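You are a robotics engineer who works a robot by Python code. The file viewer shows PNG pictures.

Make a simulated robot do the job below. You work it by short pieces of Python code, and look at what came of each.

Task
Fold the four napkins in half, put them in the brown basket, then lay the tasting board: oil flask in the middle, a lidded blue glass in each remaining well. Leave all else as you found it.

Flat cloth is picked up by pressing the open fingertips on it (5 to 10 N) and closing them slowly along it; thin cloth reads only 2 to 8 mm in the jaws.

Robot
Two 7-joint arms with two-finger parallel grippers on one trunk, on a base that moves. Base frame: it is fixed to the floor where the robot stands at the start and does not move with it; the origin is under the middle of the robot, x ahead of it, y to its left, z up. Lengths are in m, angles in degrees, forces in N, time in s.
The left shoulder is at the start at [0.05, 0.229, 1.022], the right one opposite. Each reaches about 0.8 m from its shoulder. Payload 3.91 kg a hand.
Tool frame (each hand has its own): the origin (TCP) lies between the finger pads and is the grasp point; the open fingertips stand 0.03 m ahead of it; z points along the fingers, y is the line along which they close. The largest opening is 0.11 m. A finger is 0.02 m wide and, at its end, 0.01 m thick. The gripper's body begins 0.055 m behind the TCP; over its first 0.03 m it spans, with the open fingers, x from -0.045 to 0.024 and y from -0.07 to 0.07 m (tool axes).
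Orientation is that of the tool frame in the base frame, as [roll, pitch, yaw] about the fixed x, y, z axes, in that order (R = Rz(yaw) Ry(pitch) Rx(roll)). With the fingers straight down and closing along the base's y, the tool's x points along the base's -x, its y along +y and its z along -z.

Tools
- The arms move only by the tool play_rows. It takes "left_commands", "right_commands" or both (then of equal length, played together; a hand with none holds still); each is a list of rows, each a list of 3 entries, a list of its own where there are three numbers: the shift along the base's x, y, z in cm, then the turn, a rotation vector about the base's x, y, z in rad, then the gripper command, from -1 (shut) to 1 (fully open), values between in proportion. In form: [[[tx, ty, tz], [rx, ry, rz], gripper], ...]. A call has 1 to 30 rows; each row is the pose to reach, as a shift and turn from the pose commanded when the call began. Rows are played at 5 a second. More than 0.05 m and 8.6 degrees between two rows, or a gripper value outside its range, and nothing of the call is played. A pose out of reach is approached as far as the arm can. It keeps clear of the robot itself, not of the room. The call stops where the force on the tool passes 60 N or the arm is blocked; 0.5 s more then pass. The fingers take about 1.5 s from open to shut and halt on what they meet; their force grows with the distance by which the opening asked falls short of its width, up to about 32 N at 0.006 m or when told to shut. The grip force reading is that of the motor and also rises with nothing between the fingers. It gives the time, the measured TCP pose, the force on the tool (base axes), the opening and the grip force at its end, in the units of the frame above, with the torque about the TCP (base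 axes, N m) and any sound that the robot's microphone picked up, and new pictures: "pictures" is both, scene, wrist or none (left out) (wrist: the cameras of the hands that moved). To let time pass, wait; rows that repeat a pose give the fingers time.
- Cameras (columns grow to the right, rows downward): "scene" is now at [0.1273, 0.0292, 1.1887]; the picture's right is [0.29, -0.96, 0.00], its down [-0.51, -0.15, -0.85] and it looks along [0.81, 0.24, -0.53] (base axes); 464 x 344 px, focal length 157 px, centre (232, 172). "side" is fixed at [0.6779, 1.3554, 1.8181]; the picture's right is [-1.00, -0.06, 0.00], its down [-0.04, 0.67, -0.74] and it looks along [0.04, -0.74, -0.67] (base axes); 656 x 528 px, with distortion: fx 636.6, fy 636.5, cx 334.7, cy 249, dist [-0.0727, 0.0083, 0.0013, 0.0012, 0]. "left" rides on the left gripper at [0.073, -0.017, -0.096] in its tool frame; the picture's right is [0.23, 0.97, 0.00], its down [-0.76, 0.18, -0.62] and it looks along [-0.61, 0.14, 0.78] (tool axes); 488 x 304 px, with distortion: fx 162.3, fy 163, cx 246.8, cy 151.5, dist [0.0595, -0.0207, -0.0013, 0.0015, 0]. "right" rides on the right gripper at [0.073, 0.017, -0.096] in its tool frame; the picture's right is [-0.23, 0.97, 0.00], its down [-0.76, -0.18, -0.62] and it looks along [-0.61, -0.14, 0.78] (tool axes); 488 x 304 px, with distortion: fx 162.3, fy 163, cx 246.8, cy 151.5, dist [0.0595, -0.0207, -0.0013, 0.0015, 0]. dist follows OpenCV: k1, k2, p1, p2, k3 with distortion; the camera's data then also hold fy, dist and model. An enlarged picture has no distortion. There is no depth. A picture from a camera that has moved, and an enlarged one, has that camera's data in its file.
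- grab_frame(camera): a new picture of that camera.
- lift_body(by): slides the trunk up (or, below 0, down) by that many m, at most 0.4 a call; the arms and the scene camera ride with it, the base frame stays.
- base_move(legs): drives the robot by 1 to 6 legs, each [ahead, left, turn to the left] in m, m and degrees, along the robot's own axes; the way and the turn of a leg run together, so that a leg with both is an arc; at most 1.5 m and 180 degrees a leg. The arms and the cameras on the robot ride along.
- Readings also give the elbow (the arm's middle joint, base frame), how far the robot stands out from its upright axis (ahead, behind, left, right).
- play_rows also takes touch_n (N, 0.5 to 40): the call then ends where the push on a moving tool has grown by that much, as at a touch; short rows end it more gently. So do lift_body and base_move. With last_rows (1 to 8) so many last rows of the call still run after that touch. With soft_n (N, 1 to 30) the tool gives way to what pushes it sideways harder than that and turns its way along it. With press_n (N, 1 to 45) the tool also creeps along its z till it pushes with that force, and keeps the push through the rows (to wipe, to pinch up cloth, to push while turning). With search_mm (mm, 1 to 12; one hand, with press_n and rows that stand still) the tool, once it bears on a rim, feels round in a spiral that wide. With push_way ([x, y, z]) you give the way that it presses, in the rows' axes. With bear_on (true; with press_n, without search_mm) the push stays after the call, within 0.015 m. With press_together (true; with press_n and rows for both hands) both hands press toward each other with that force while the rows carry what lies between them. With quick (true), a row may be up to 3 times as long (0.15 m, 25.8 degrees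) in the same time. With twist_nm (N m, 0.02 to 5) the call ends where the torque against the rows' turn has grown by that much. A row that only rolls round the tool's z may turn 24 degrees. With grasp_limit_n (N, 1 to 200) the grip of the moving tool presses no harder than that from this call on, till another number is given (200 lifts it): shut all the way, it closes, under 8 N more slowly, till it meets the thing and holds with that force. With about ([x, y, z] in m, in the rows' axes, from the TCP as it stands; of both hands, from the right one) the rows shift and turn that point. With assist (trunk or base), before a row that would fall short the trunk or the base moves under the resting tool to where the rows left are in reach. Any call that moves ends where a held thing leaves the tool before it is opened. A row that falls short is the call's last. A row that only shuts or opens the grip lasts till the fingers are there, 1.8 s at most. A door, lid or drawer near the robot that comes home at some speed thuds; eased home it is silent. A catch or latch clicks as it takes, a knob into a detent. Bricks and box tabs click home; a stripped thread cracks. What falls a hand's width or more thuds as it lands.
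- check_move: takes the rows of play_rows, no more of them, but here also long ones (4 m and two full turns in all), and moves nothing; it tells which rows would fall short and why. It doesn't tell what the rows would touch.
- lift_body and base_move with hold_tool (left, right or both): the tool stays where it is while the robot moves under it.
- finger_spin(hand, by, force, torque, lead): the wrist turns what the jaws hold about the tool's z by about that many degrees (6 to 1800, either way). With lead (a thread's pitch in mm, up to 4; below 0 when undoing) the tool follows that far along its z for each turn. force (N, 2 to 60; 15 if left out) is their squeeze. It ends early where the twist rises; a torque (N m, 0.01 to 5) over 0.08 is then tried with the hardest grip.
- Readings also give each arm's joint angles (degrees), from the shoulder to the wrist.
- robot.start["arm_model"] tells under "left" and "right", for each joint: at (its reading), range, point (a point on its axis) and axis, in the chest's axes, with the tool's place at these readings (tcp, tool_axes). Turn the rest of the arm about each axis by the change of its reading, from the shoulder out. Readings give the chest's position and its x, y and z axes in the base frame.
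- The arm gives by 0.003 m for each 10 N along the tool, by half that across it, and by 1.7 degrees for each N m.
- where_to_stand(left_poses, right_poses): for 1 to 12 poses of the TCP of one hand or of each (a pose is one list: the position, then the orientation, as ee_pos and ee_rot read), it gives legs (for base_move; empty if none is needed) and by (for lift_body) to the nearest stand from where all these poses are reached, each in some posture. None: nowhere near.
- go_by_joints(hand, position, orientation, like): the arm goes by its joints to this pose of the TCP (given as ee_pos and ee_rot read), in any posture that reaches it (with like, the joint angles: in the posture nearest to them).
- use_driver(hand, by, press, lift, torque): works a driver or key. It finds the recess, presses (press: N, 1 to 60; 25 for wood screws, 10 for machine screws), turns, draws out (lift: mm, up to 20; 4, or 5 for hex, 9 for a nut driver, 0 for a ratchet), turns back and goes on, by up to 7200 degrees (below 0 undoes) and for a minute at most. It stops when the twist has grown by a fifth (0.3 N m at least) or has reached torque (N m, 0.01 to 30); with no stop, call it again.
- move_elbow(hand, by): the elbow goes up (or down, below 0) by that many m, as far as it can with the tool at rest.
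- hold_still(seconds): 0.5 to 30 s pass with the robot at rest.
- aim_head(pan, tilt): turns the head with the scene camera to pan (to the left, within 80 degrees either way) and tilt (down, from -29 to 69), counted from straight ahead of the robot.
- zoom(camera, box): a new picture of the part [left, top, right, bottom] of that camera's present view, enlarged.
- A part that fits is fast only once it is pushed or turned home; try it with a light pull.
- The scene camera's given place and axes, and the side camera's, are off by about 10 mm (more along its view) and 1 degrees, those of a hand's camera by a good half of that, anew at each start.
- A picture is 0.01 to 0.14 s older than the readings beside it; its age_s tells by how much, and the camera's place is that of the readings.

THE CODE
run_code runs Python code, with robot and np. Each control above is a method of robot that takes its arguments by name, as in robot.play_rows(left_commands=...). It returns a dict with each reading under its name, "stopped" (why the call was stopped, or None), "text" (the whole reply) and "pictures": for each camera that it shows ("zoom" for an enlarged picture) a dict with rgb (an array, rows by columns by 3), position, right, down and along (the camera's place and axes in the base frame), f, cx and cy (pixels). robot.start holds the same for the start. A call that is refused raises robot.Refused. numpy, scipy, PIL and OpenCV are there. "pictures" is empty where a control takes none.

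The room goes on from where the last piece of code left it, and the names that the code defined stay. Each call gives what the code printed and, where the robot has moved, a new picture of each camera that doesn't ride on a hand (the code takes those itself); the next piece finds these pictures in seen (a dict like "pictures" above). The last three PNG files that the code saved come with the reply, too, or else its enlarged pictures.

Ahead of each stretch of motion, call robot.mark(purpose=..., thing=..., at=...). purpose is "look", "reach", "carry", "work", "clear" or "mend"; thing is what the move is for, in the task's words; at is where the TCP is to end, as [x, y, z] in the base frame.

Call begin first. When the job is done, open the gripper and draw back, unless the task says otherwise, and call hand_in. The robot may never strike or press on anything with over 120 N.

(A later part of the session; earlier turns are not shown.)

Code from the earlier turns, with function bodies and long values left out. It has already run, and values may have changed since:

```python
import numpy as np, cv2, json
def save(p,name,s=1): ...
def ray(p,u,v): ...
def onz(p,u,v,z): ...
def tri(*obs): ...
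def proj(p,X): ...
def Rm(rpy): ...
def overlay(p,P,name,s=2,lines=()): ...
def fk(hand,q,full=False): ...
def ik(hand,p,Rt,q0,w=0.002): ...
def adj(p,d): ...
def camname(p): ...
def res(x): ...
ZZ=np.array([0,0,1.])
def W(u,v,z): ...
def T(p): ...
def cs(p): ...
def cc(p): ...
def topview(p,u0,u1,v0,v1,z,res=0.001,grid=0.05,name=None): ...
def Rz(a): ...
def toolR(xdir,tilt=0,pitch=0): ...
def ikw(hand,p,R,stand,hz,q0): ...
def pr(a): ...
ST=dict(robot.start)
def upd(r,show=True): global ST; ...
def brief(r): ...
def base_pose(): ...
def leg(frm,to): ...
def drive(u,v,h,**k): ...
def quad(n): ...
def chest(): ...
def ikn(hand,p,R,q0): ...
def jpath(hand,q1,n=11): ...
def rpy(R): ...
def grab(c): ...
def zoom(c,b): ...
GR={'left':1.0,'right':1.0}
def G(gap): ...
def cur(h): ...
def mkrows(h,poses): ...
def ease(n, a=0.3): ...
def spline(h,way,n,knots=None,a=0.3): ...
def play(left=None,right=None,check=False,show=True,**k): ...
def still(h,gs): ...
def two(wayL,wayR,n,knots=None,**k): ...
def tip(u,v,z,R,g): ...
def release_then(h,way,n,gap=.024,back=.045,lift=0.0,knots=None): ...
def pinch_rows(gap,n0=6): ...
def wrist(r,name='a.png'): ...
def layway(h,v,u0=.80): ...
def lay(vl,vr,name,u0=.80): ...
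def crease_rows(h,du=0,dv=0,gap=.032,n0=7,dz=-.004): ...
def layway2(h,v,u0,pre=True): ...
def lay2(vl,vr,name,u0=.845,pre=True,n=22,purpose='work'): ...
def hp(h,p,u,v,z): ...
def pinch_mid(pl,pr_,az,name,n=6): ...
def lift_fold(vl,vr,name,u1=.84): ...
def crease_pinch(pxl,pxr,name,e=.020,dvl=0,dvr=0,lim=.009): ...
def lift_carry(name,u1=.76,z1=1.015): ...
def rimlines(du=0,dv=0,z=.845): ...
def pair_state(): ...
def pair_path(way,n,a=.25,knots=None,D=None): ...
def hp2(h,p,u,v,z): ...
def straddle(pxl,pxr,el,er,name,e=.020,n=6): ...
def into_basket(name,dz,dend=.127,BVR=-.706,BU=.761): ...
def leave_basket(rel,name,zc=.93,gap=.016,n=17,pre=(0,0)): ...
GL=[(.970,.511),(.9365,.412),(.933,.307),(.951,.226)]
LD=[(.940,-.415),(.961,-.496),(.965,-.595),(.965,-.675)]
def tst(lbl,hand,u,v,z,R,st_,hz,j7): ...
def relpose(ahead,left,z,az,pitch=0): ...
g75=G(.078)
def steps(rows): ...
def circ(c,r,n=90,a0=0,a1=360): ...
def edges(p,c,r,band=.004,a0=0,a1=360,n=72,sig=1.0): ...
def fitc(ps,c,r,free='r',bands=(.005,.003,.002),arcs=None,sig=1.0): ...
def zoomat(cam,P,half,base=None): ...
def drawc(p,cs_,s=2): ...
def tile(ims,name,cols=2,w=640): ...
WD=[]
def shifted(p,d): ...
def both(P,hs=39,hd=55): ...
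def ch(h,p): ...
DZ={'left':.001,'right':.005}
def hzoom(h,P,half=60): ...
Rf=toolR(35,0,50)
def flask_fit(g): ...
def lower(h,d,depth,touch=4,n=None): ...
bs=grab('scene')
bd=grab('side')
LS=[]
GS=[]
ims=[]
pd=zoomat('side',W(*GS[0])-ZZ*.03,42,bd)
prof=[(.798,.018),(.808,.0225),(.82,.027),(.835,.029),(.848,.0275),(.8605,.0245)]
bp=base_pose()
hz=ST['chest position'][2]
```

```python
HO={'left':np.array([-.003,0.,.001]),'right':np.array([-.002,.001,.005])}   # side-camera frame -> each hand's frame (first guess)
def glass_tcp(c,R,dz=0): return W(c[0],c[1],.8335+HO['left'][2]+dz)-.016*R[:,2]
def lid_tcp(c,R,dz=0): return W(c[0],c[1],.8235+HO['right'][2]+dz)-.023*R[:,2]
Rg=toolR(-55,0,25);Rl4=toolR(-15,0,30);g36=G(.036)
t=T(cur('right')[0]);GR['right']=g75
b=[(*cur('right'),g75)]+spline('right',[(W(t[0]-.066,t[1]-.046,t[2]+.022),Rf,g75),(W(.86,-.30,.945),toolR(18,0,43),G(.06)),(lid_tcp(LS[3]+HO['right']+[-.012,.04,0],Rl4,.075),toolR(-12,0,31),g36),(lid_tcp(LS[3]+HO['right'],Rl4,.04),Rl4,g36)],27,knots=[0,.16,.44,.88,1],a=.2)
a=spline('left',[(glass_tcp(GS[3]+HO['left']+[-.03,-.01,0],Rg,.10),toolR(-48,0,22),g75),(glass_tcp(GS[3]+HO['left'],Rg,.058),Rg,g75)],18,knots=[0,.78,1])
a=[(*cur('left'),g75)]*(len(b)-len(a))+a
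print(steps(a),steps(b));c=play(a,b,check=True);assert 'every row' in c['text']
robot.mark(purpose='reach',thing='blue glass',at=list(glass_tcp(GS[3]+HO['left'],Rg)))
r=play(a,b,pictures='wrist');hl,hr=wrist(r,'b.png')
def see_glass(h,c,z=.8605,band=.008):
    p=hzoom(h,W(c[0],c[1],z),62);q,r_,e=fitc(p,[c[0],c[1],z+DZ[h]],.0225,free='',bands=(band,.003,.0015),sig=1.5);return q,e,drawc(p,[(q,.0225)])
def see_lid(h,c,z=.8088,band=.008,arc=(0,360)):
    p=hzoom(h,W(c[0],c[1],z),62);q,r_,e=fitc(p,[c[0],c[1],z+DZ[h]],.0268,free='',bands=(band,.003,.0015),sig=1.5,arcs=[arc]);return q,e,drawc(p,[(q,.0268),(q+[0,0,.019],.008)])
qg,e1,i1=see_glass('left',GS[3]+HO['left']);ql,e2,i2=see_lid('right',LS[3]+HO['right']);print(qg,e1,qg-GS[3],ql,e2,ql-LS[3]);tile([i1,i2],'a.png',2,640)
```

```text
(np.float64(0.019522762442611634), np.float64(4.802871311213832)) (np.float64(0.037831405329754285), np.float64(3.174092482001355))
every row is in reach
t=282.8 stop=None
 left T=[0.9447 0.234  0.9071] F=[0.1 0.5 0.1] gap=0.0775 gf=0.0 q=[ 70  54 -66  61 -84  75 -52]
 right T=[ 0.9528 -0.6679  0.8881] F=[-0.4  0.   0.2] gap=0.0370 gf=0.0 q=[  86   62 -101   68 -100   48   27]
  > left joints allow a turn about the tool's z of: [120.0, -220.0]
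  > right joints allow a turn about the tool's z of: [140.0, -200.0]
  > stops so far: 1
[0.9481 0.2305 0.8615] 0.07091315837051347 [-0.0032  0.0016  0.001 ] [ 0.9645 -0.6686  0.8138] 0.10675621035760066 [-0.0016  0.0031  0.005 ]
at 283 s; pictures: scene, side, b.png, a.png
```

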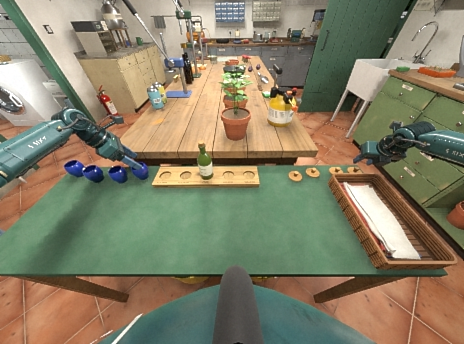

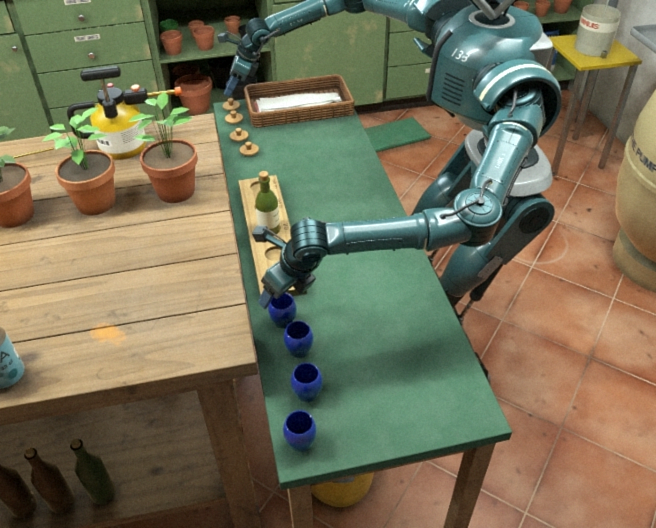

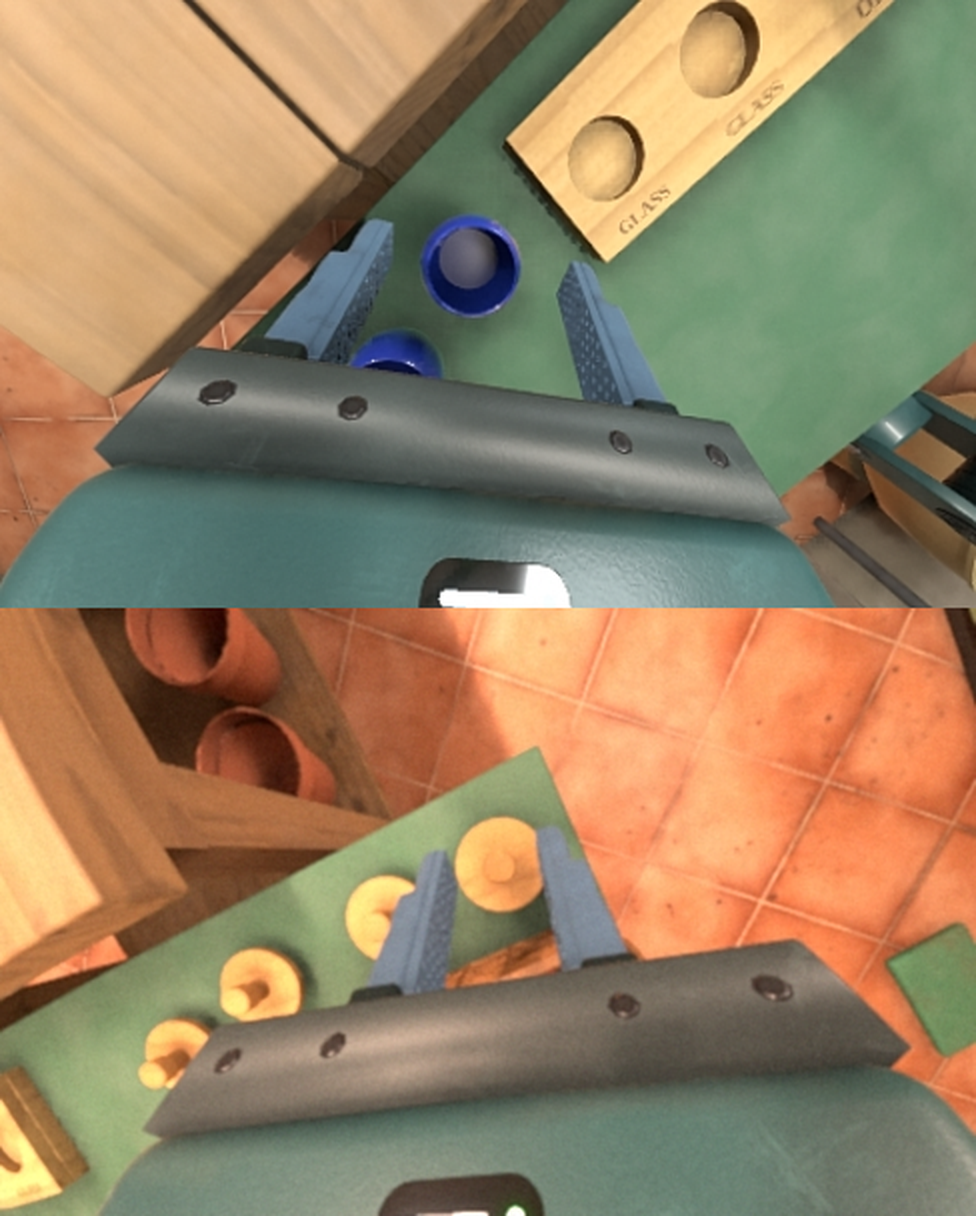

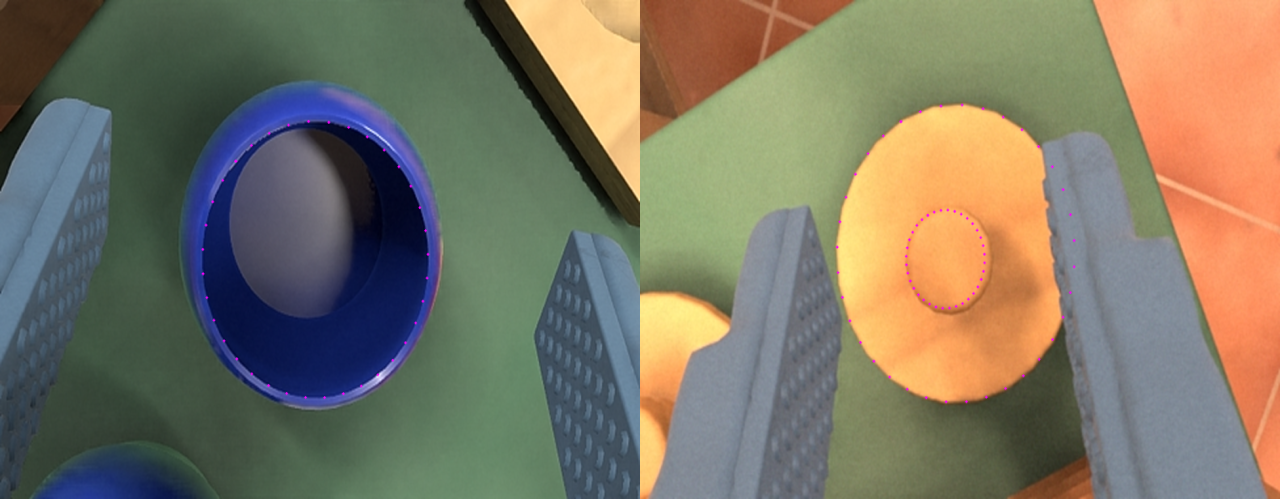

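```python
a=spline('left',[(glass_tcp(qg,Rg),Rg,g75)],6);b=spline('right',[(lid_tcp(ql,Rl4),Rl4,g36)],6)
r=play(a,b,pictures='wrist');hl,hr=wrist(r,'b.png')
assert r['stopped'] is None and abs(r['left_wrist_force'][2])<2 and abs(r['right_wrist_force'][2])<2
tile([zoomat('side',W(*LS[3])+ZZ*.02,45,bd)['rgb'],zoomat('scene',W(*GS[3]),35,bs)['rgb']],'a.png',2,700)
```

```text
t=285.1 stop=None
 left T=[0.9434 0.2366 0.8488] F=[0.2 0.5 0. ] gap=0.0775 gf=0.1 q=[ 64  51 -67  57 -84  69 -56]
 right T=[ 0.9531 -0.6653  0.8485] F=[-0.2 -0.1  0.1] gap=0.0370 gf=0.1 q=[  81   60 -102   65 -100   43   28]
  > left joints allow a turn about the tool's z of: [110.0, -230.0]
  > right joints allow a turn about the tool's z of: [140.0, -200.0]
  > stops so far: 1
at 285 s; pictures: scene, side, b.png, a.png
```

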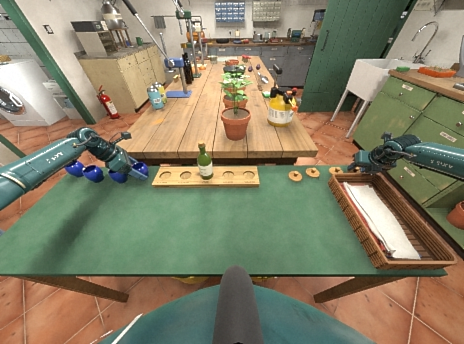

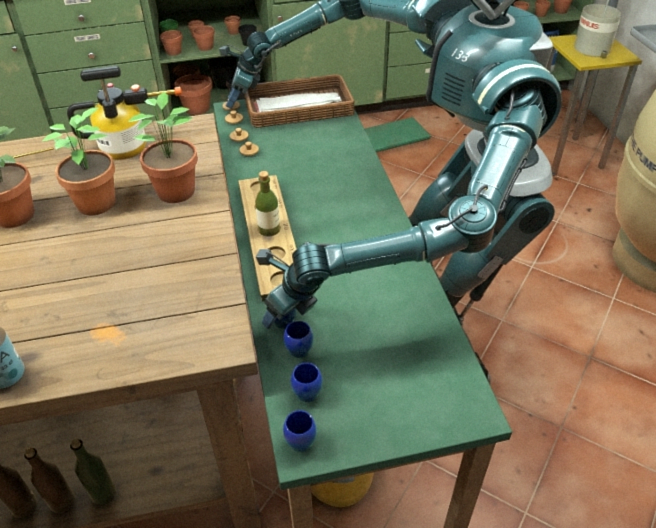

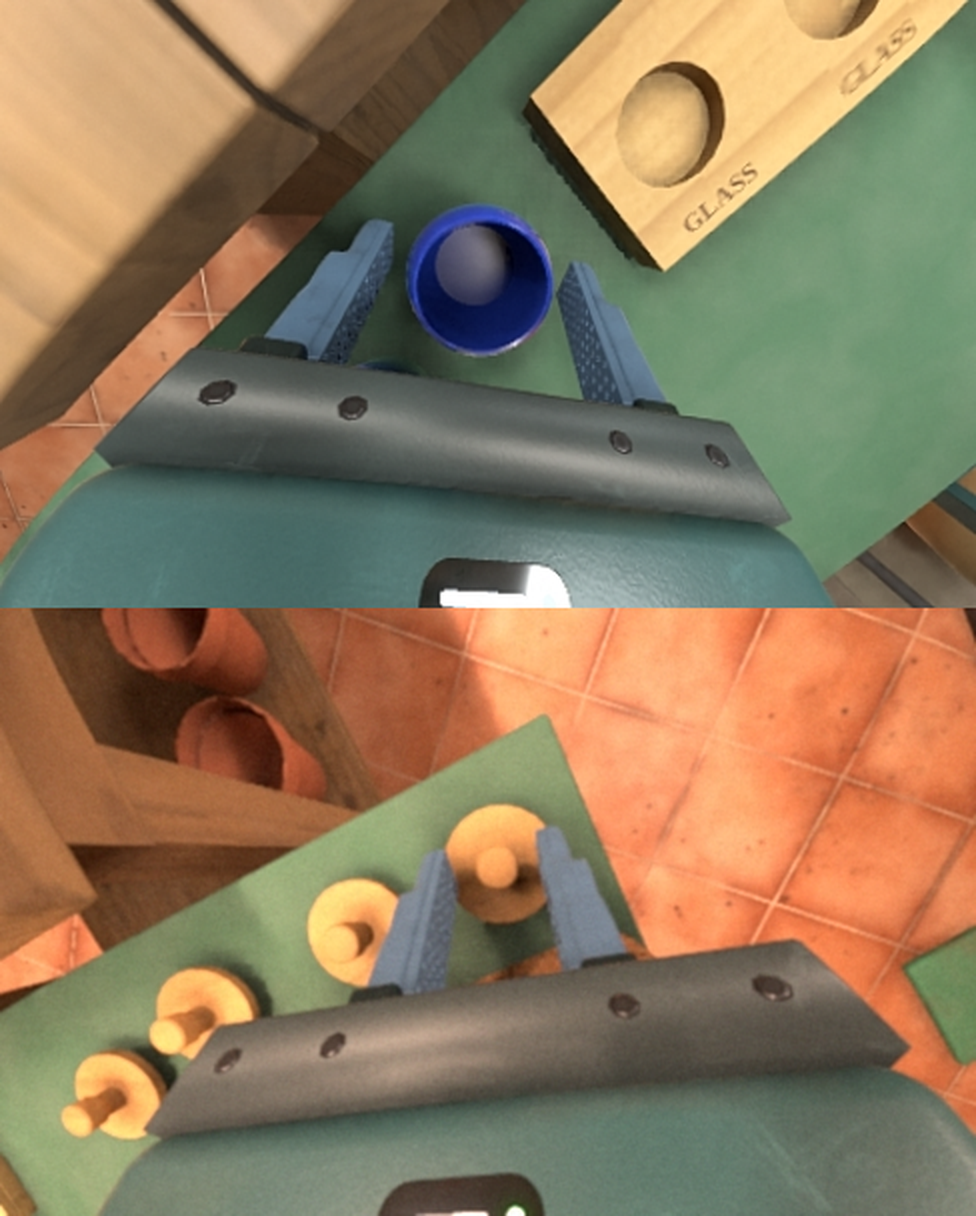

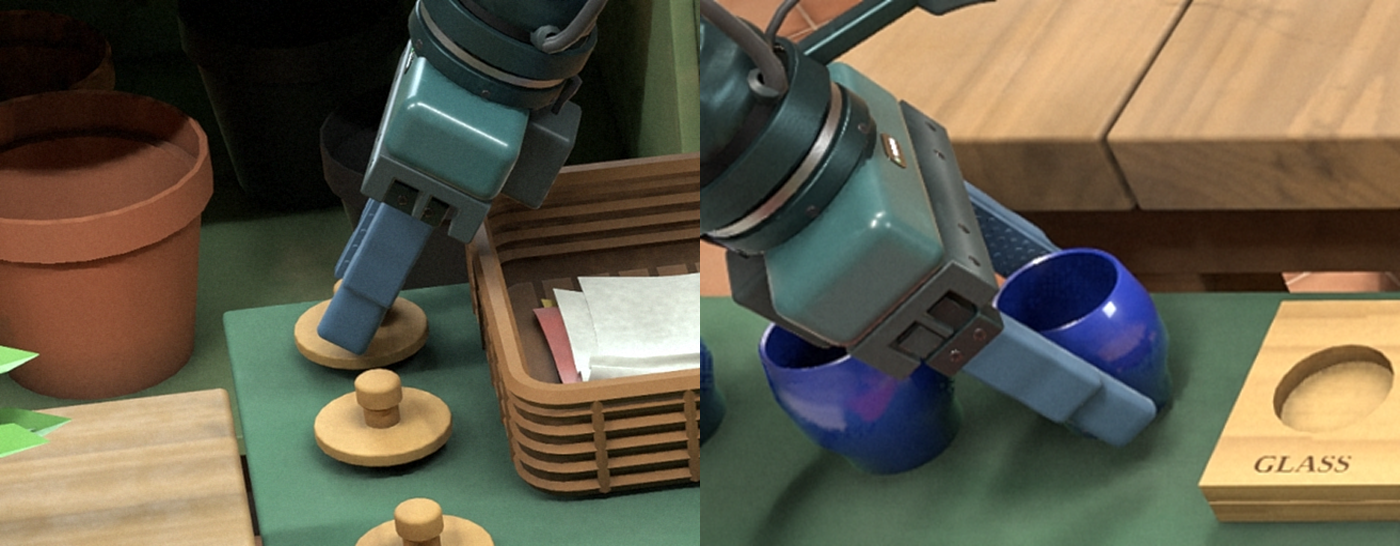

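```python
robot.mark(purpose="reach", thing="blue glass and lid", at=[float(x) for x in cur('left')[0]])
r=play(still('left',[-1]*3),still('right',[-1]*3),grasp_limit_n=12)
print(r['text'])
```

```text
t=287.6 stop=None
 left T=[0.9436 0.2368 0.849 ] F=[0.3 0.4 0.2] gap=0.0569 gf=9.3 q=[ 64  52 -67  58 -84  68 -56]
 right T=[ 0.9532 -0.6652  0.8486] F=[-0.4  0.1  0.1] gap=0.0168 gf=9.8 q=[  81   60 -102   65 -100   43   28]
  > left joints allow a turn about the tool's z of: [110.0, -230.0]
  > right joints allow a turn about the tool's z of: [140.0, -200.0]
  > stops so far: 1
time: 287.6
left_ee_pos: [0.8366, 0.4965, 0.849]
left_ee_rot: [-179.5, -25.0, -38.4]
left_wrist_force: [0.2, 0.5, 0.2]
left_mean force: [0.15, 0.5, 0.32]
left_ft_torque: [-0.04, 0.03, 0.05]
left_finger_gap: 0.0569
left_gripper_force: 9.3
left_joint angles: [64.2, 51.6, -66.8, 57.8, -84.2, 68.4, -56.1]
left_elbow: [0.4868, 0.46, 1.0592]
right_ee_pos: [1.1035, -0.3652, 0.8486]
right_ee_rot: [-180.0, -30.1, 1.6]
right_wrist_force: [-0.4, 0.0, 0.1]
right_mean force: [-0.42, -0.07, -0.05]
right_ft_torque: [-0.01, -0.03, -0.01]
right_finger_gap: 0.0168
right_gripper_force: 9.8
right_joint angles: [81.1, 59.9, -101.6, 65.4, -100.5, 43.0, 28.3]
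right_elbow: [0.7381, -0.4539, 1.111]
left joints allow a turn about the tool's z of: [110.0, -230.0]
right joints allow a turn about the tool's z of: [140.0, -200.0]
trunk travel left (down, up): [-0.362, 0.141]
robot x, y, heading: [0.3847, -0.0464, 16.7]
stands out: [0.63, 0.3, 0.53, 0.56]
chest position: [0.3884, -0.0495, 1.1421]
chest axes: [[0.9586, 0.2848, 0.0], [-0.2848, 0.9586, 0.0], [0.0, 0.0, 1.0]]
head pan, tilt: [0.0, 45.0]
stops so far: 1
at 288 s; pictures: scene, side
```

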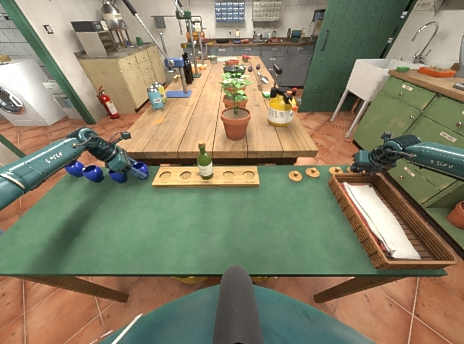

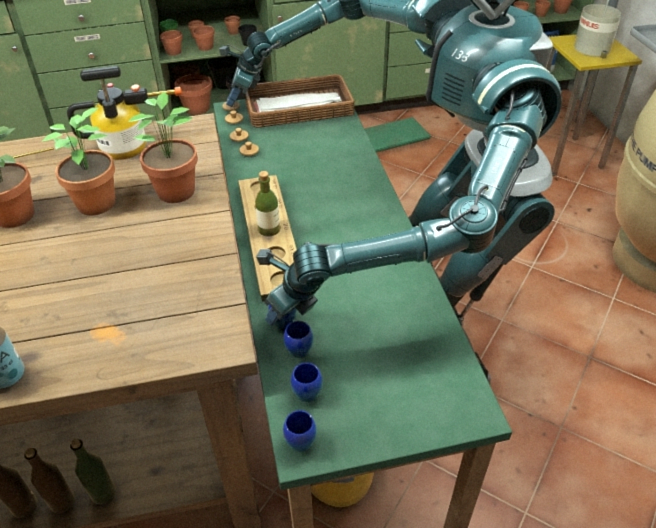

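```python
q1,e1,i1=see_glass('left',qg);q2,e2,i2=see_lid('right',ql)
print(q1,e1,q2,e2,qg,ql)
tile([i1,i2],'a.png')
pL,RL=cur('left');pR,RR=cur('right')
offg=T(pL)[:2]-q1[:2];offl=T(pR)[:2]-q2[:2];print(offg,offl,T(pL),T(pR),WD,HO,DZ)
w5=np.array(WD[4][:2])+np.array(HO['left'][:2])
zL=T(pL)[2]
Rl5=toolR(30,0,30)
wayL=[(pL+ZZ*.03,RL,-1),(W(.87,.17,zL+.055),RL,-1),(W(.81,-.02,zL+.06),RL,-1),(W(.86,-.17,zL+.055),RL,-1),(W(*(w5+offg),zL+.022+.008),RL,-1)]
wayR=[(pR+ZZ*.03,RR,-1),(W(.945,-.62,.92),toolR(-5,0,30),-1),(W(.935,-.54,.935),toolR(10,0,30),-1),(W(.928,-.46,.935),toolR(22,0,30),-1),(W(.925,-.41,.935),Rl5,-1)]
rl=spline('left',wayL,24);rr=spline('right',wayR,24);print(steps(rl),steps(rr))
play(rl,rr,check=True)
```

```text
[0.9472 0.23   0.8615] 0.08598347756262961 [ 0.9648 -0.6673  0.8138] 0.12835203336430784 [0.9481 0.2305 0.8615] [ 0.9645 -0.6686  0.8138]
[-0.0037  0.0068] [-0.0116  0.002 ] [0.9436 0.2368 0.849 ] [ 0.9532 -0.6652  0.8486] [array([0.9381, 0.1255, 0.82  ]), array([0.9382, 0.0413, 0.82  ]), array([ 0.9383, -0.047 ,  0.82  ]), array([ 0.9383, -0.135 ,  0.82  ]), array([ 0.9385, -0.2192,  0.82  ])] {'left': array([-0.003,  0.   ,  0.001]), 'right': array([-0.002,  0.001,  0.005])} {'left': 0.001, 'right': 0.005}
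(np.float64(0.03690691878098786), np.float64(0.0)) (np.float64(0.018539007103849328), np.float64(2.9628407913896604))
every row is in reach
at 288 s; pictures: scene, side, a.png
```

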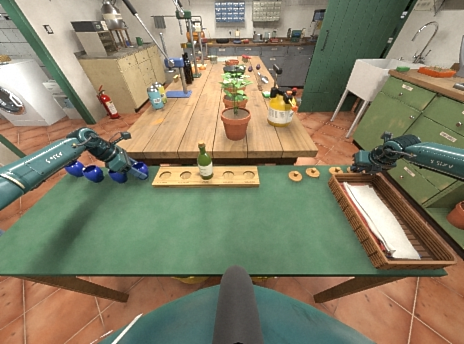

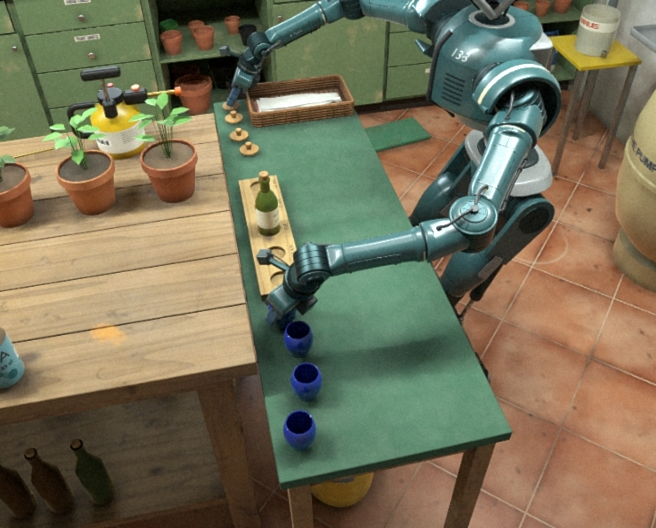

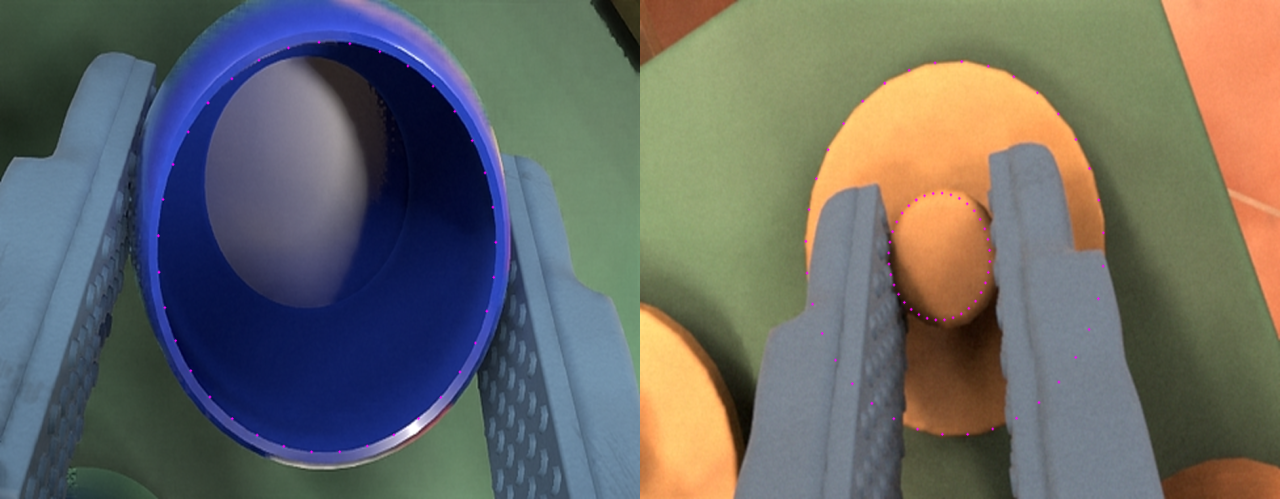

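```python
robot.mark(purpose="carry", thing="blue glass", at=[float(x) for x in rl[-1][0]])
r=play(rl,rr,pictures='wrist');wrist(r)
bs=grab('scene');bd=grab('side')
a,b=both([*WD[4][:2],.84],30,45)
c_=hzoom('right',W(*WD[4][:2],.835),45)
d_=hzoom('left',W(*WD[4][:2],.835),100)
tile([a['rgb'],b['rgb'],c_['rgb'],d_['rgb']],'b.png')
```

```text
t=292.9 stop=None
 left T=[ 0.9323 -0.2132  0.8788] F=[-0.1  0.1 -0.6] gap=0.0569 gf=9.9 q=[  72    7  -77   66 -112   67    1]
 right T=[ 0.9251 -0.4104  0.9347] F=[-0.6 -0.2 -0.4] gap=0.0168 gf=9.7 q=[ 91  55 -99  95 -96  52  12]
  > left joints allow a turn about the tool's z of: [170.0, -190.0]
  > right joints allow a turn about the tool's z of: [160.0, -180.0]
  > stops so far: 1
at 293 s; pictures: scene, side, a.png, b.png
```

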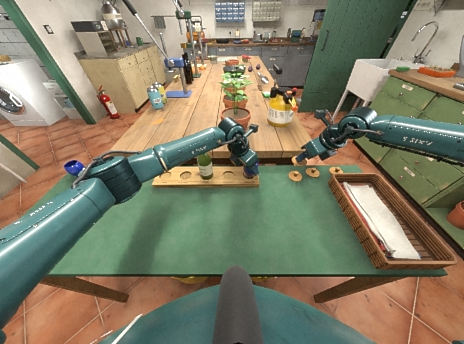

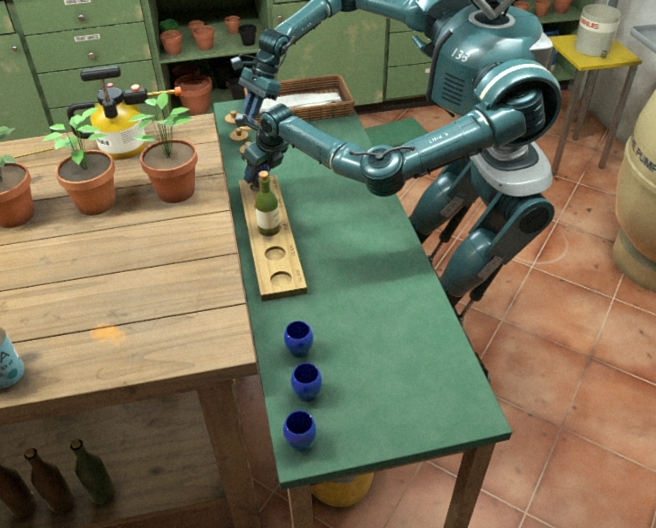

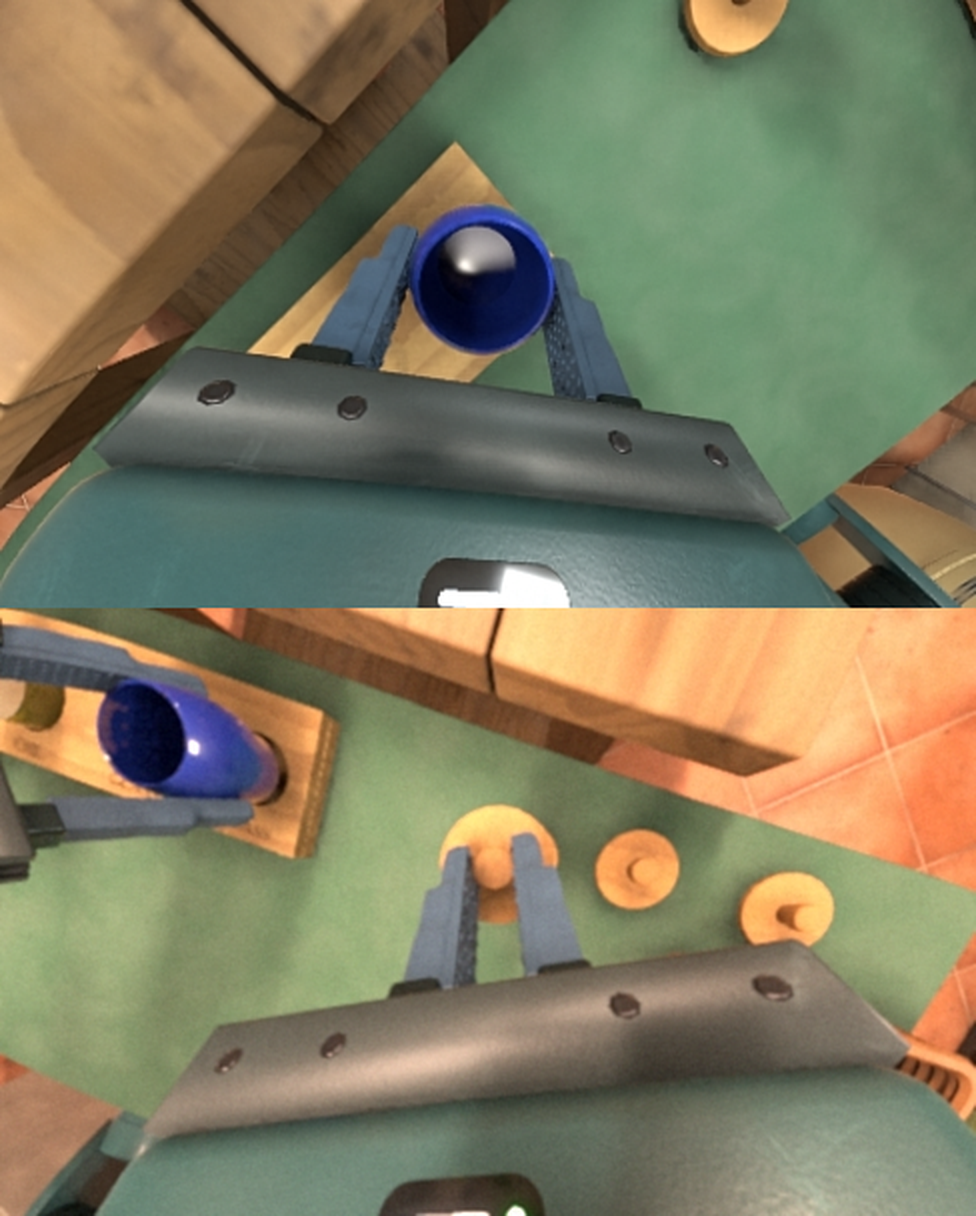

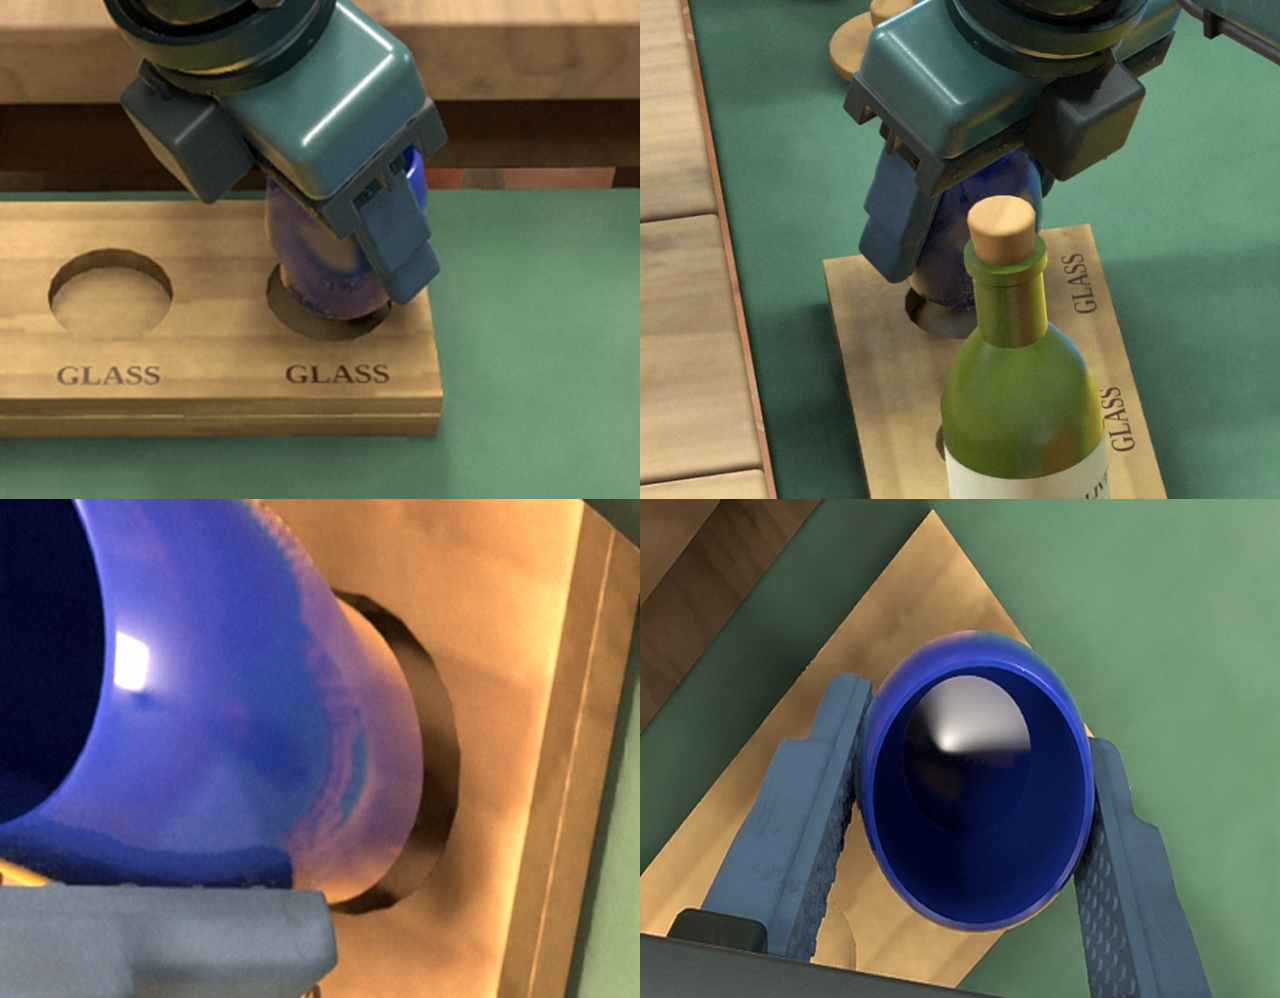

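```python
P=[*WD[4][:2],.825]
a,b=both(P,15,22)
c_=hzoom('right',W(*P),42)
wa=fitc(a,[*WD[4][:2],.82],.024,free='',bands=(.003,.002,.001),arcs=[(70,230)],sig=1.5);print('well scene',wa)
wc=fitc(c_,[WD[4][0]-.002,WD[4][1]+.001,.825],.024,free='',bands=(.004,.002,.001),arcs=[(200,340)],sig=1.5);print('well right',wc)
f=[*WD[4][:2],.828]
tile([drawc(a,[(wa[0],.024),(np.array([*wa[0][:2],.828]),.020)]),drawc(b,[(np.array([*WD[4][:2],.82]),.024),(np.array(f),.020)]),drawc(c_,[(wc[0],.024),(wc[0]+[0,0,.008],.020)])],'a.png',w=800)
```

```text
well scene (array([ 0.9372, -0.2195,  0.82  ]), 0.024, 0.09209815298907333)
well right (array([ 0.9387, -0.2153,  0.825 ]), 0.024, 0.11570636520125133)
at 293 s; pictures: a.png
```

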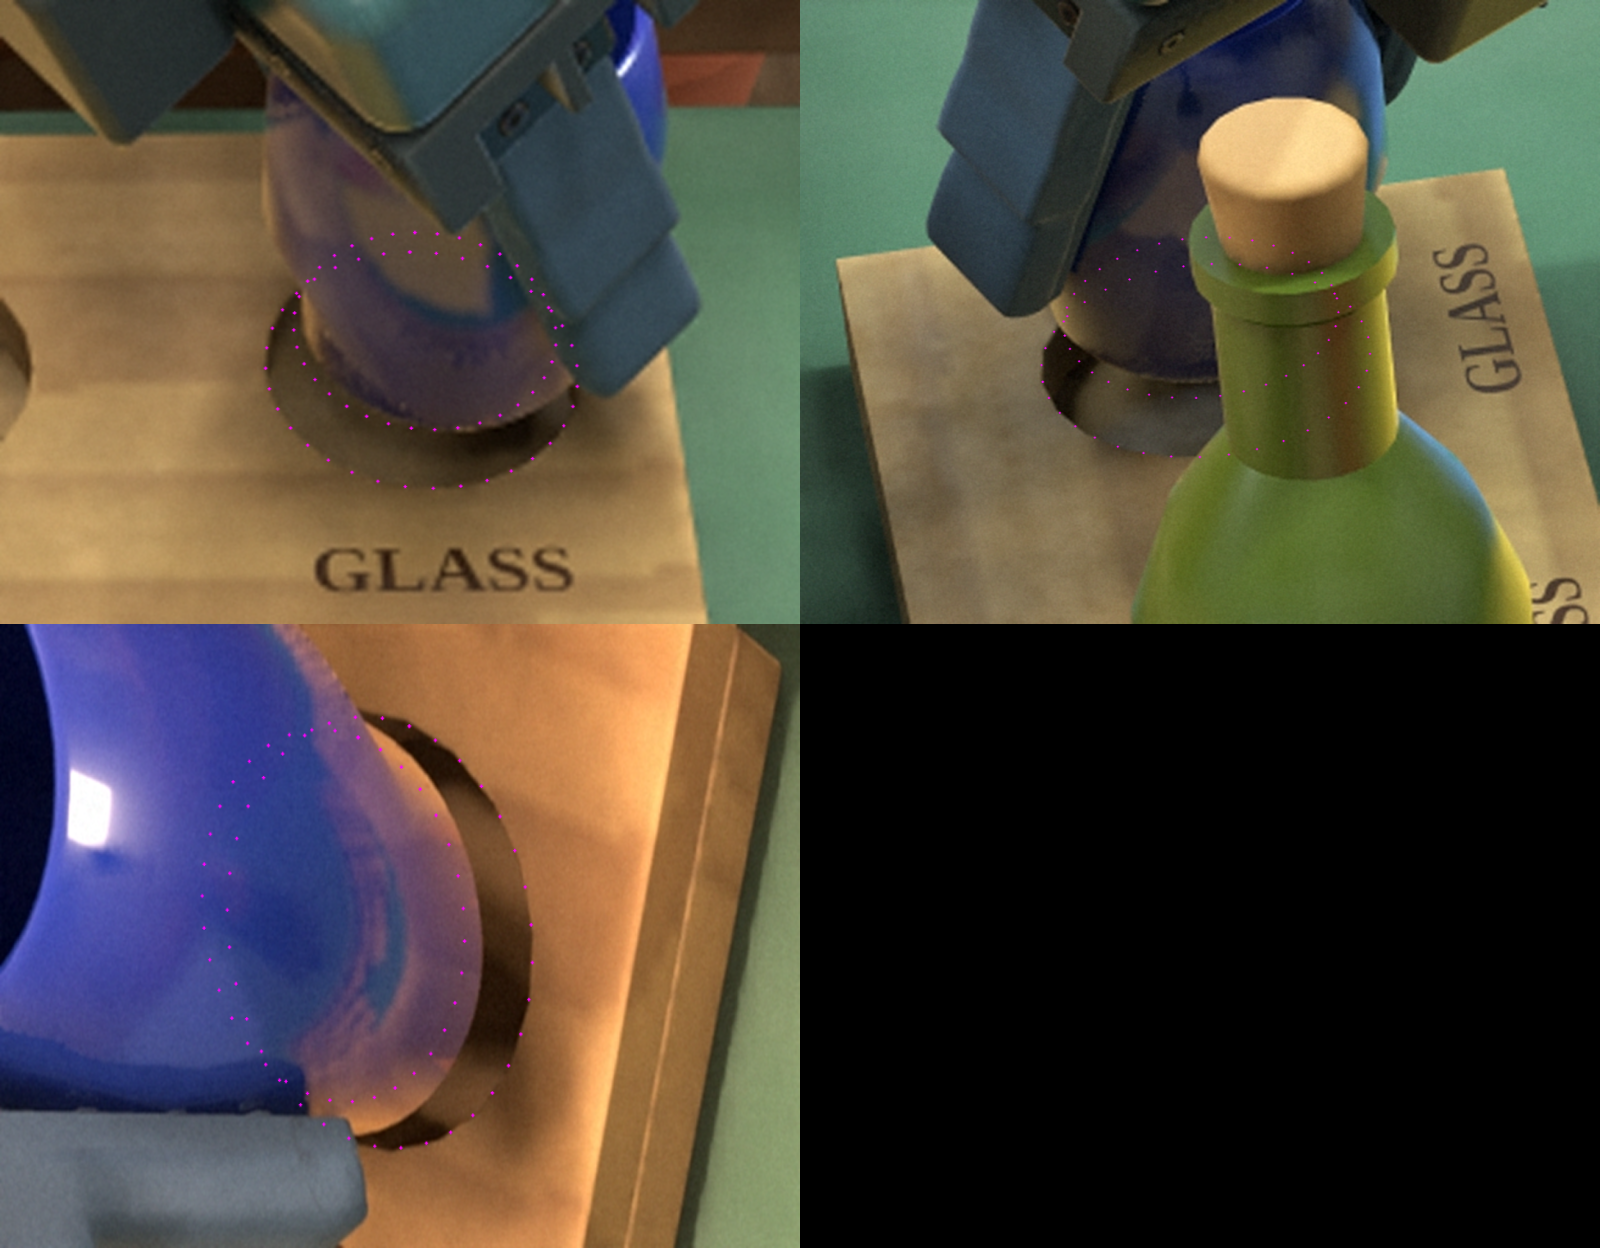

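```python
w0=np.array([*WD[4][:2],.82])
wb=fitc(b,w0,.024,free='',bands=(.003,.002,.001),arcs=[(-20,80)],sig=1.5);print(wb)
a2=shifted(a,w0-wa[0]);b2=shifted(b,w0-wb[0]);c2=shifted(c_,w0-wc[0])
ft=fitc([a2,b2,c2],w0+[-.0015,-.003,.008],.021,free='zr',bands=(.002,.0015,.001),arcs=[(100,220),(0,90),(200,330)],sig=1.5);print(ft,ft[0]-w0)
tile([drawc(x,[(w0,.024),(ft[0],ft[1])]) for x in (a2,b2,c2)],'a.png',w=800)
```

```text
(array([ 0.9384, -0.2191,  0.82  ]), 0.024, 0.10005809603972488)
(array([ 0.9377, -0.2224,  0.8307]), np.float64(0.021869812810050987), 0.1376802898303466) [-0.0008 -0.0032  0.0107]
at 293 s; pictures: a.png
```

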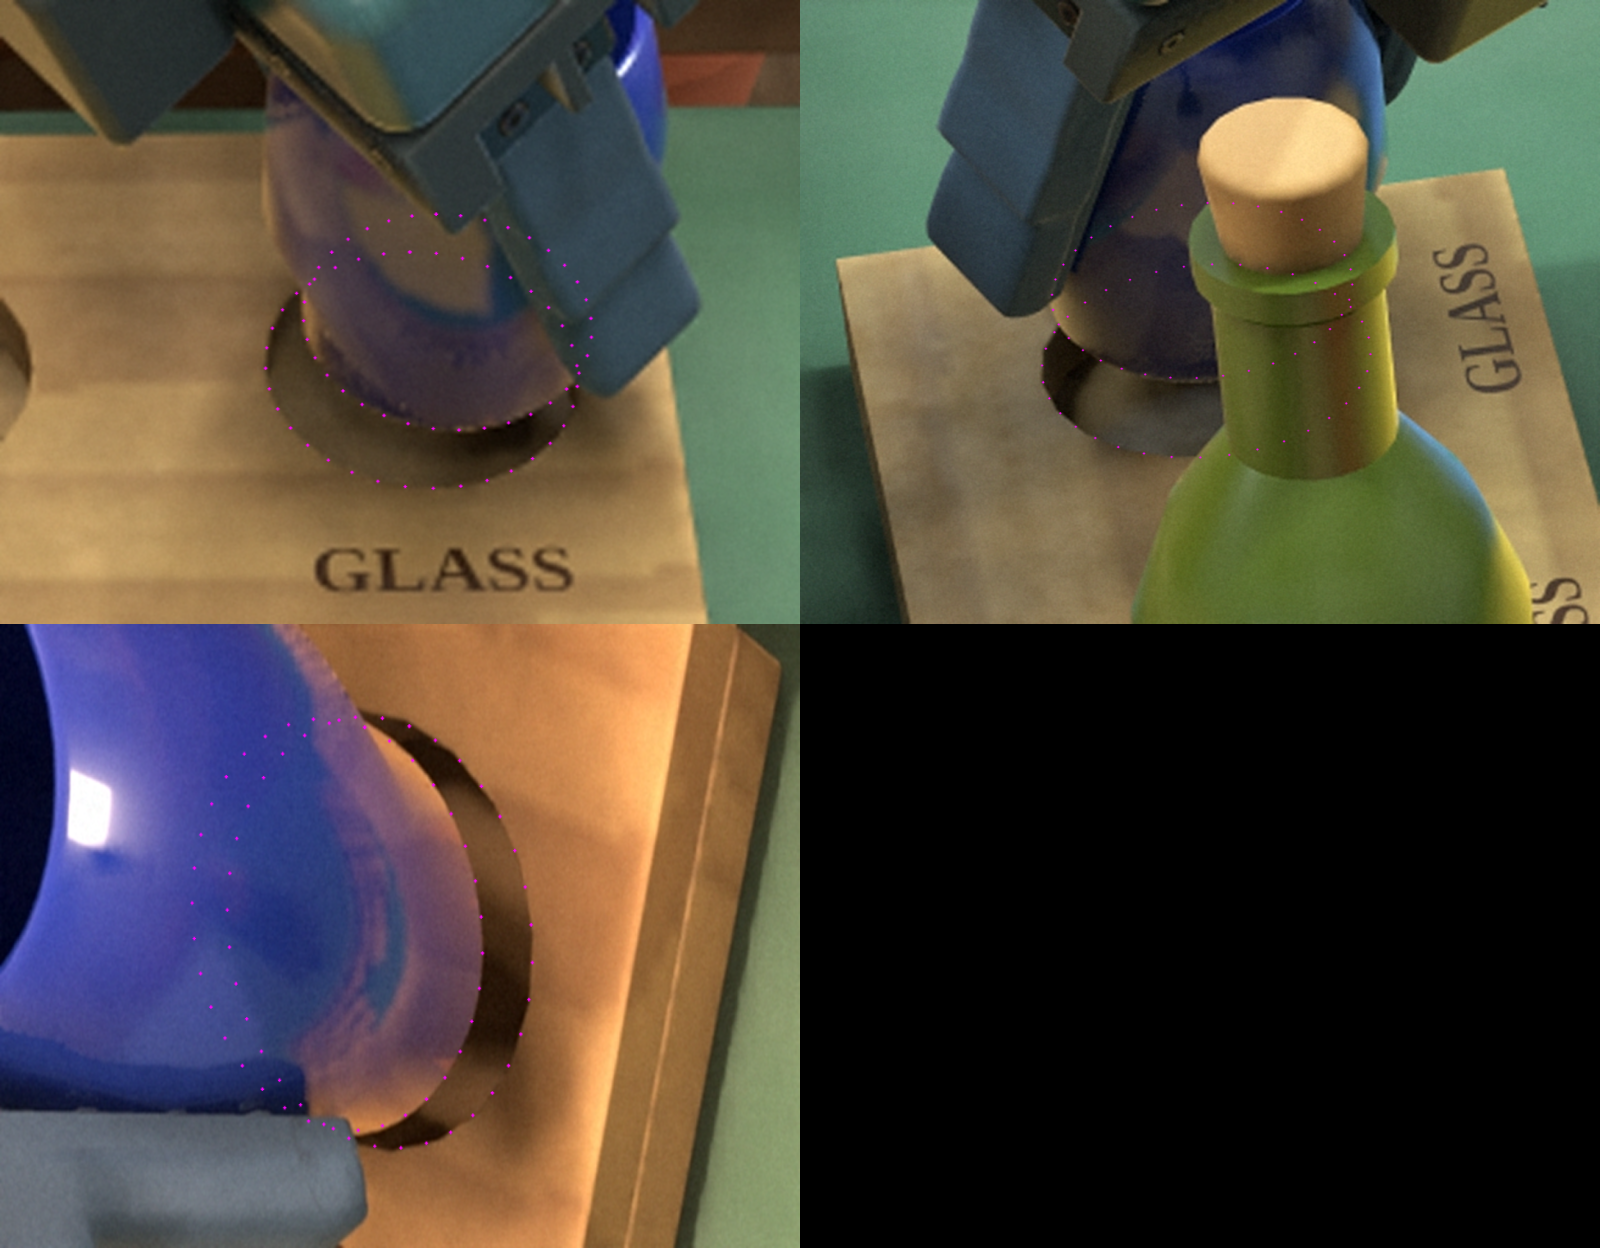

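```python
r=lower('left',(.0008,.0032),.023,touch=4)
bs=grab('scene');bd=grab('side')
a,b=both([*WD[4][:2],.84],22,32)
c_=hzoom('right',W(*WD[4][:2],.84),60)
tile([a['rgb'],b['rgb'],c_['rgb']],'b.png')
```

```text
t=295.0 stop=stopped in row 7 (left hand): the force on the tool changed by as much as was asked; the commanded pose now lies on the row's line, as far along as the tool got
 left T=[ 0.9331 -0.2101  0.8605] F=[ 0.2 -0.2  0.9] gap=0.0569 gf=9.6 q=[  70    8  -77   65 -112   65    0]
 right T=[ 0.9252 -0.4101  0.9345] F=[-0.4  0.  -0.3] gap=0.0168 gf=9.8 q=[ 91  55 -99  95 -96  52  12]
  > left joints allow a turn about the tool's z of: [170.0, -190.0]
  > stops so far: 1
  > stopped in row 7 (left hand): the force on the tool changed by as much as was asked; the commanded pose now lies on the row's line, as far along as the tool got
sank 0.018299999999999983
at 295 s; pictures: scene, side, b.png
```

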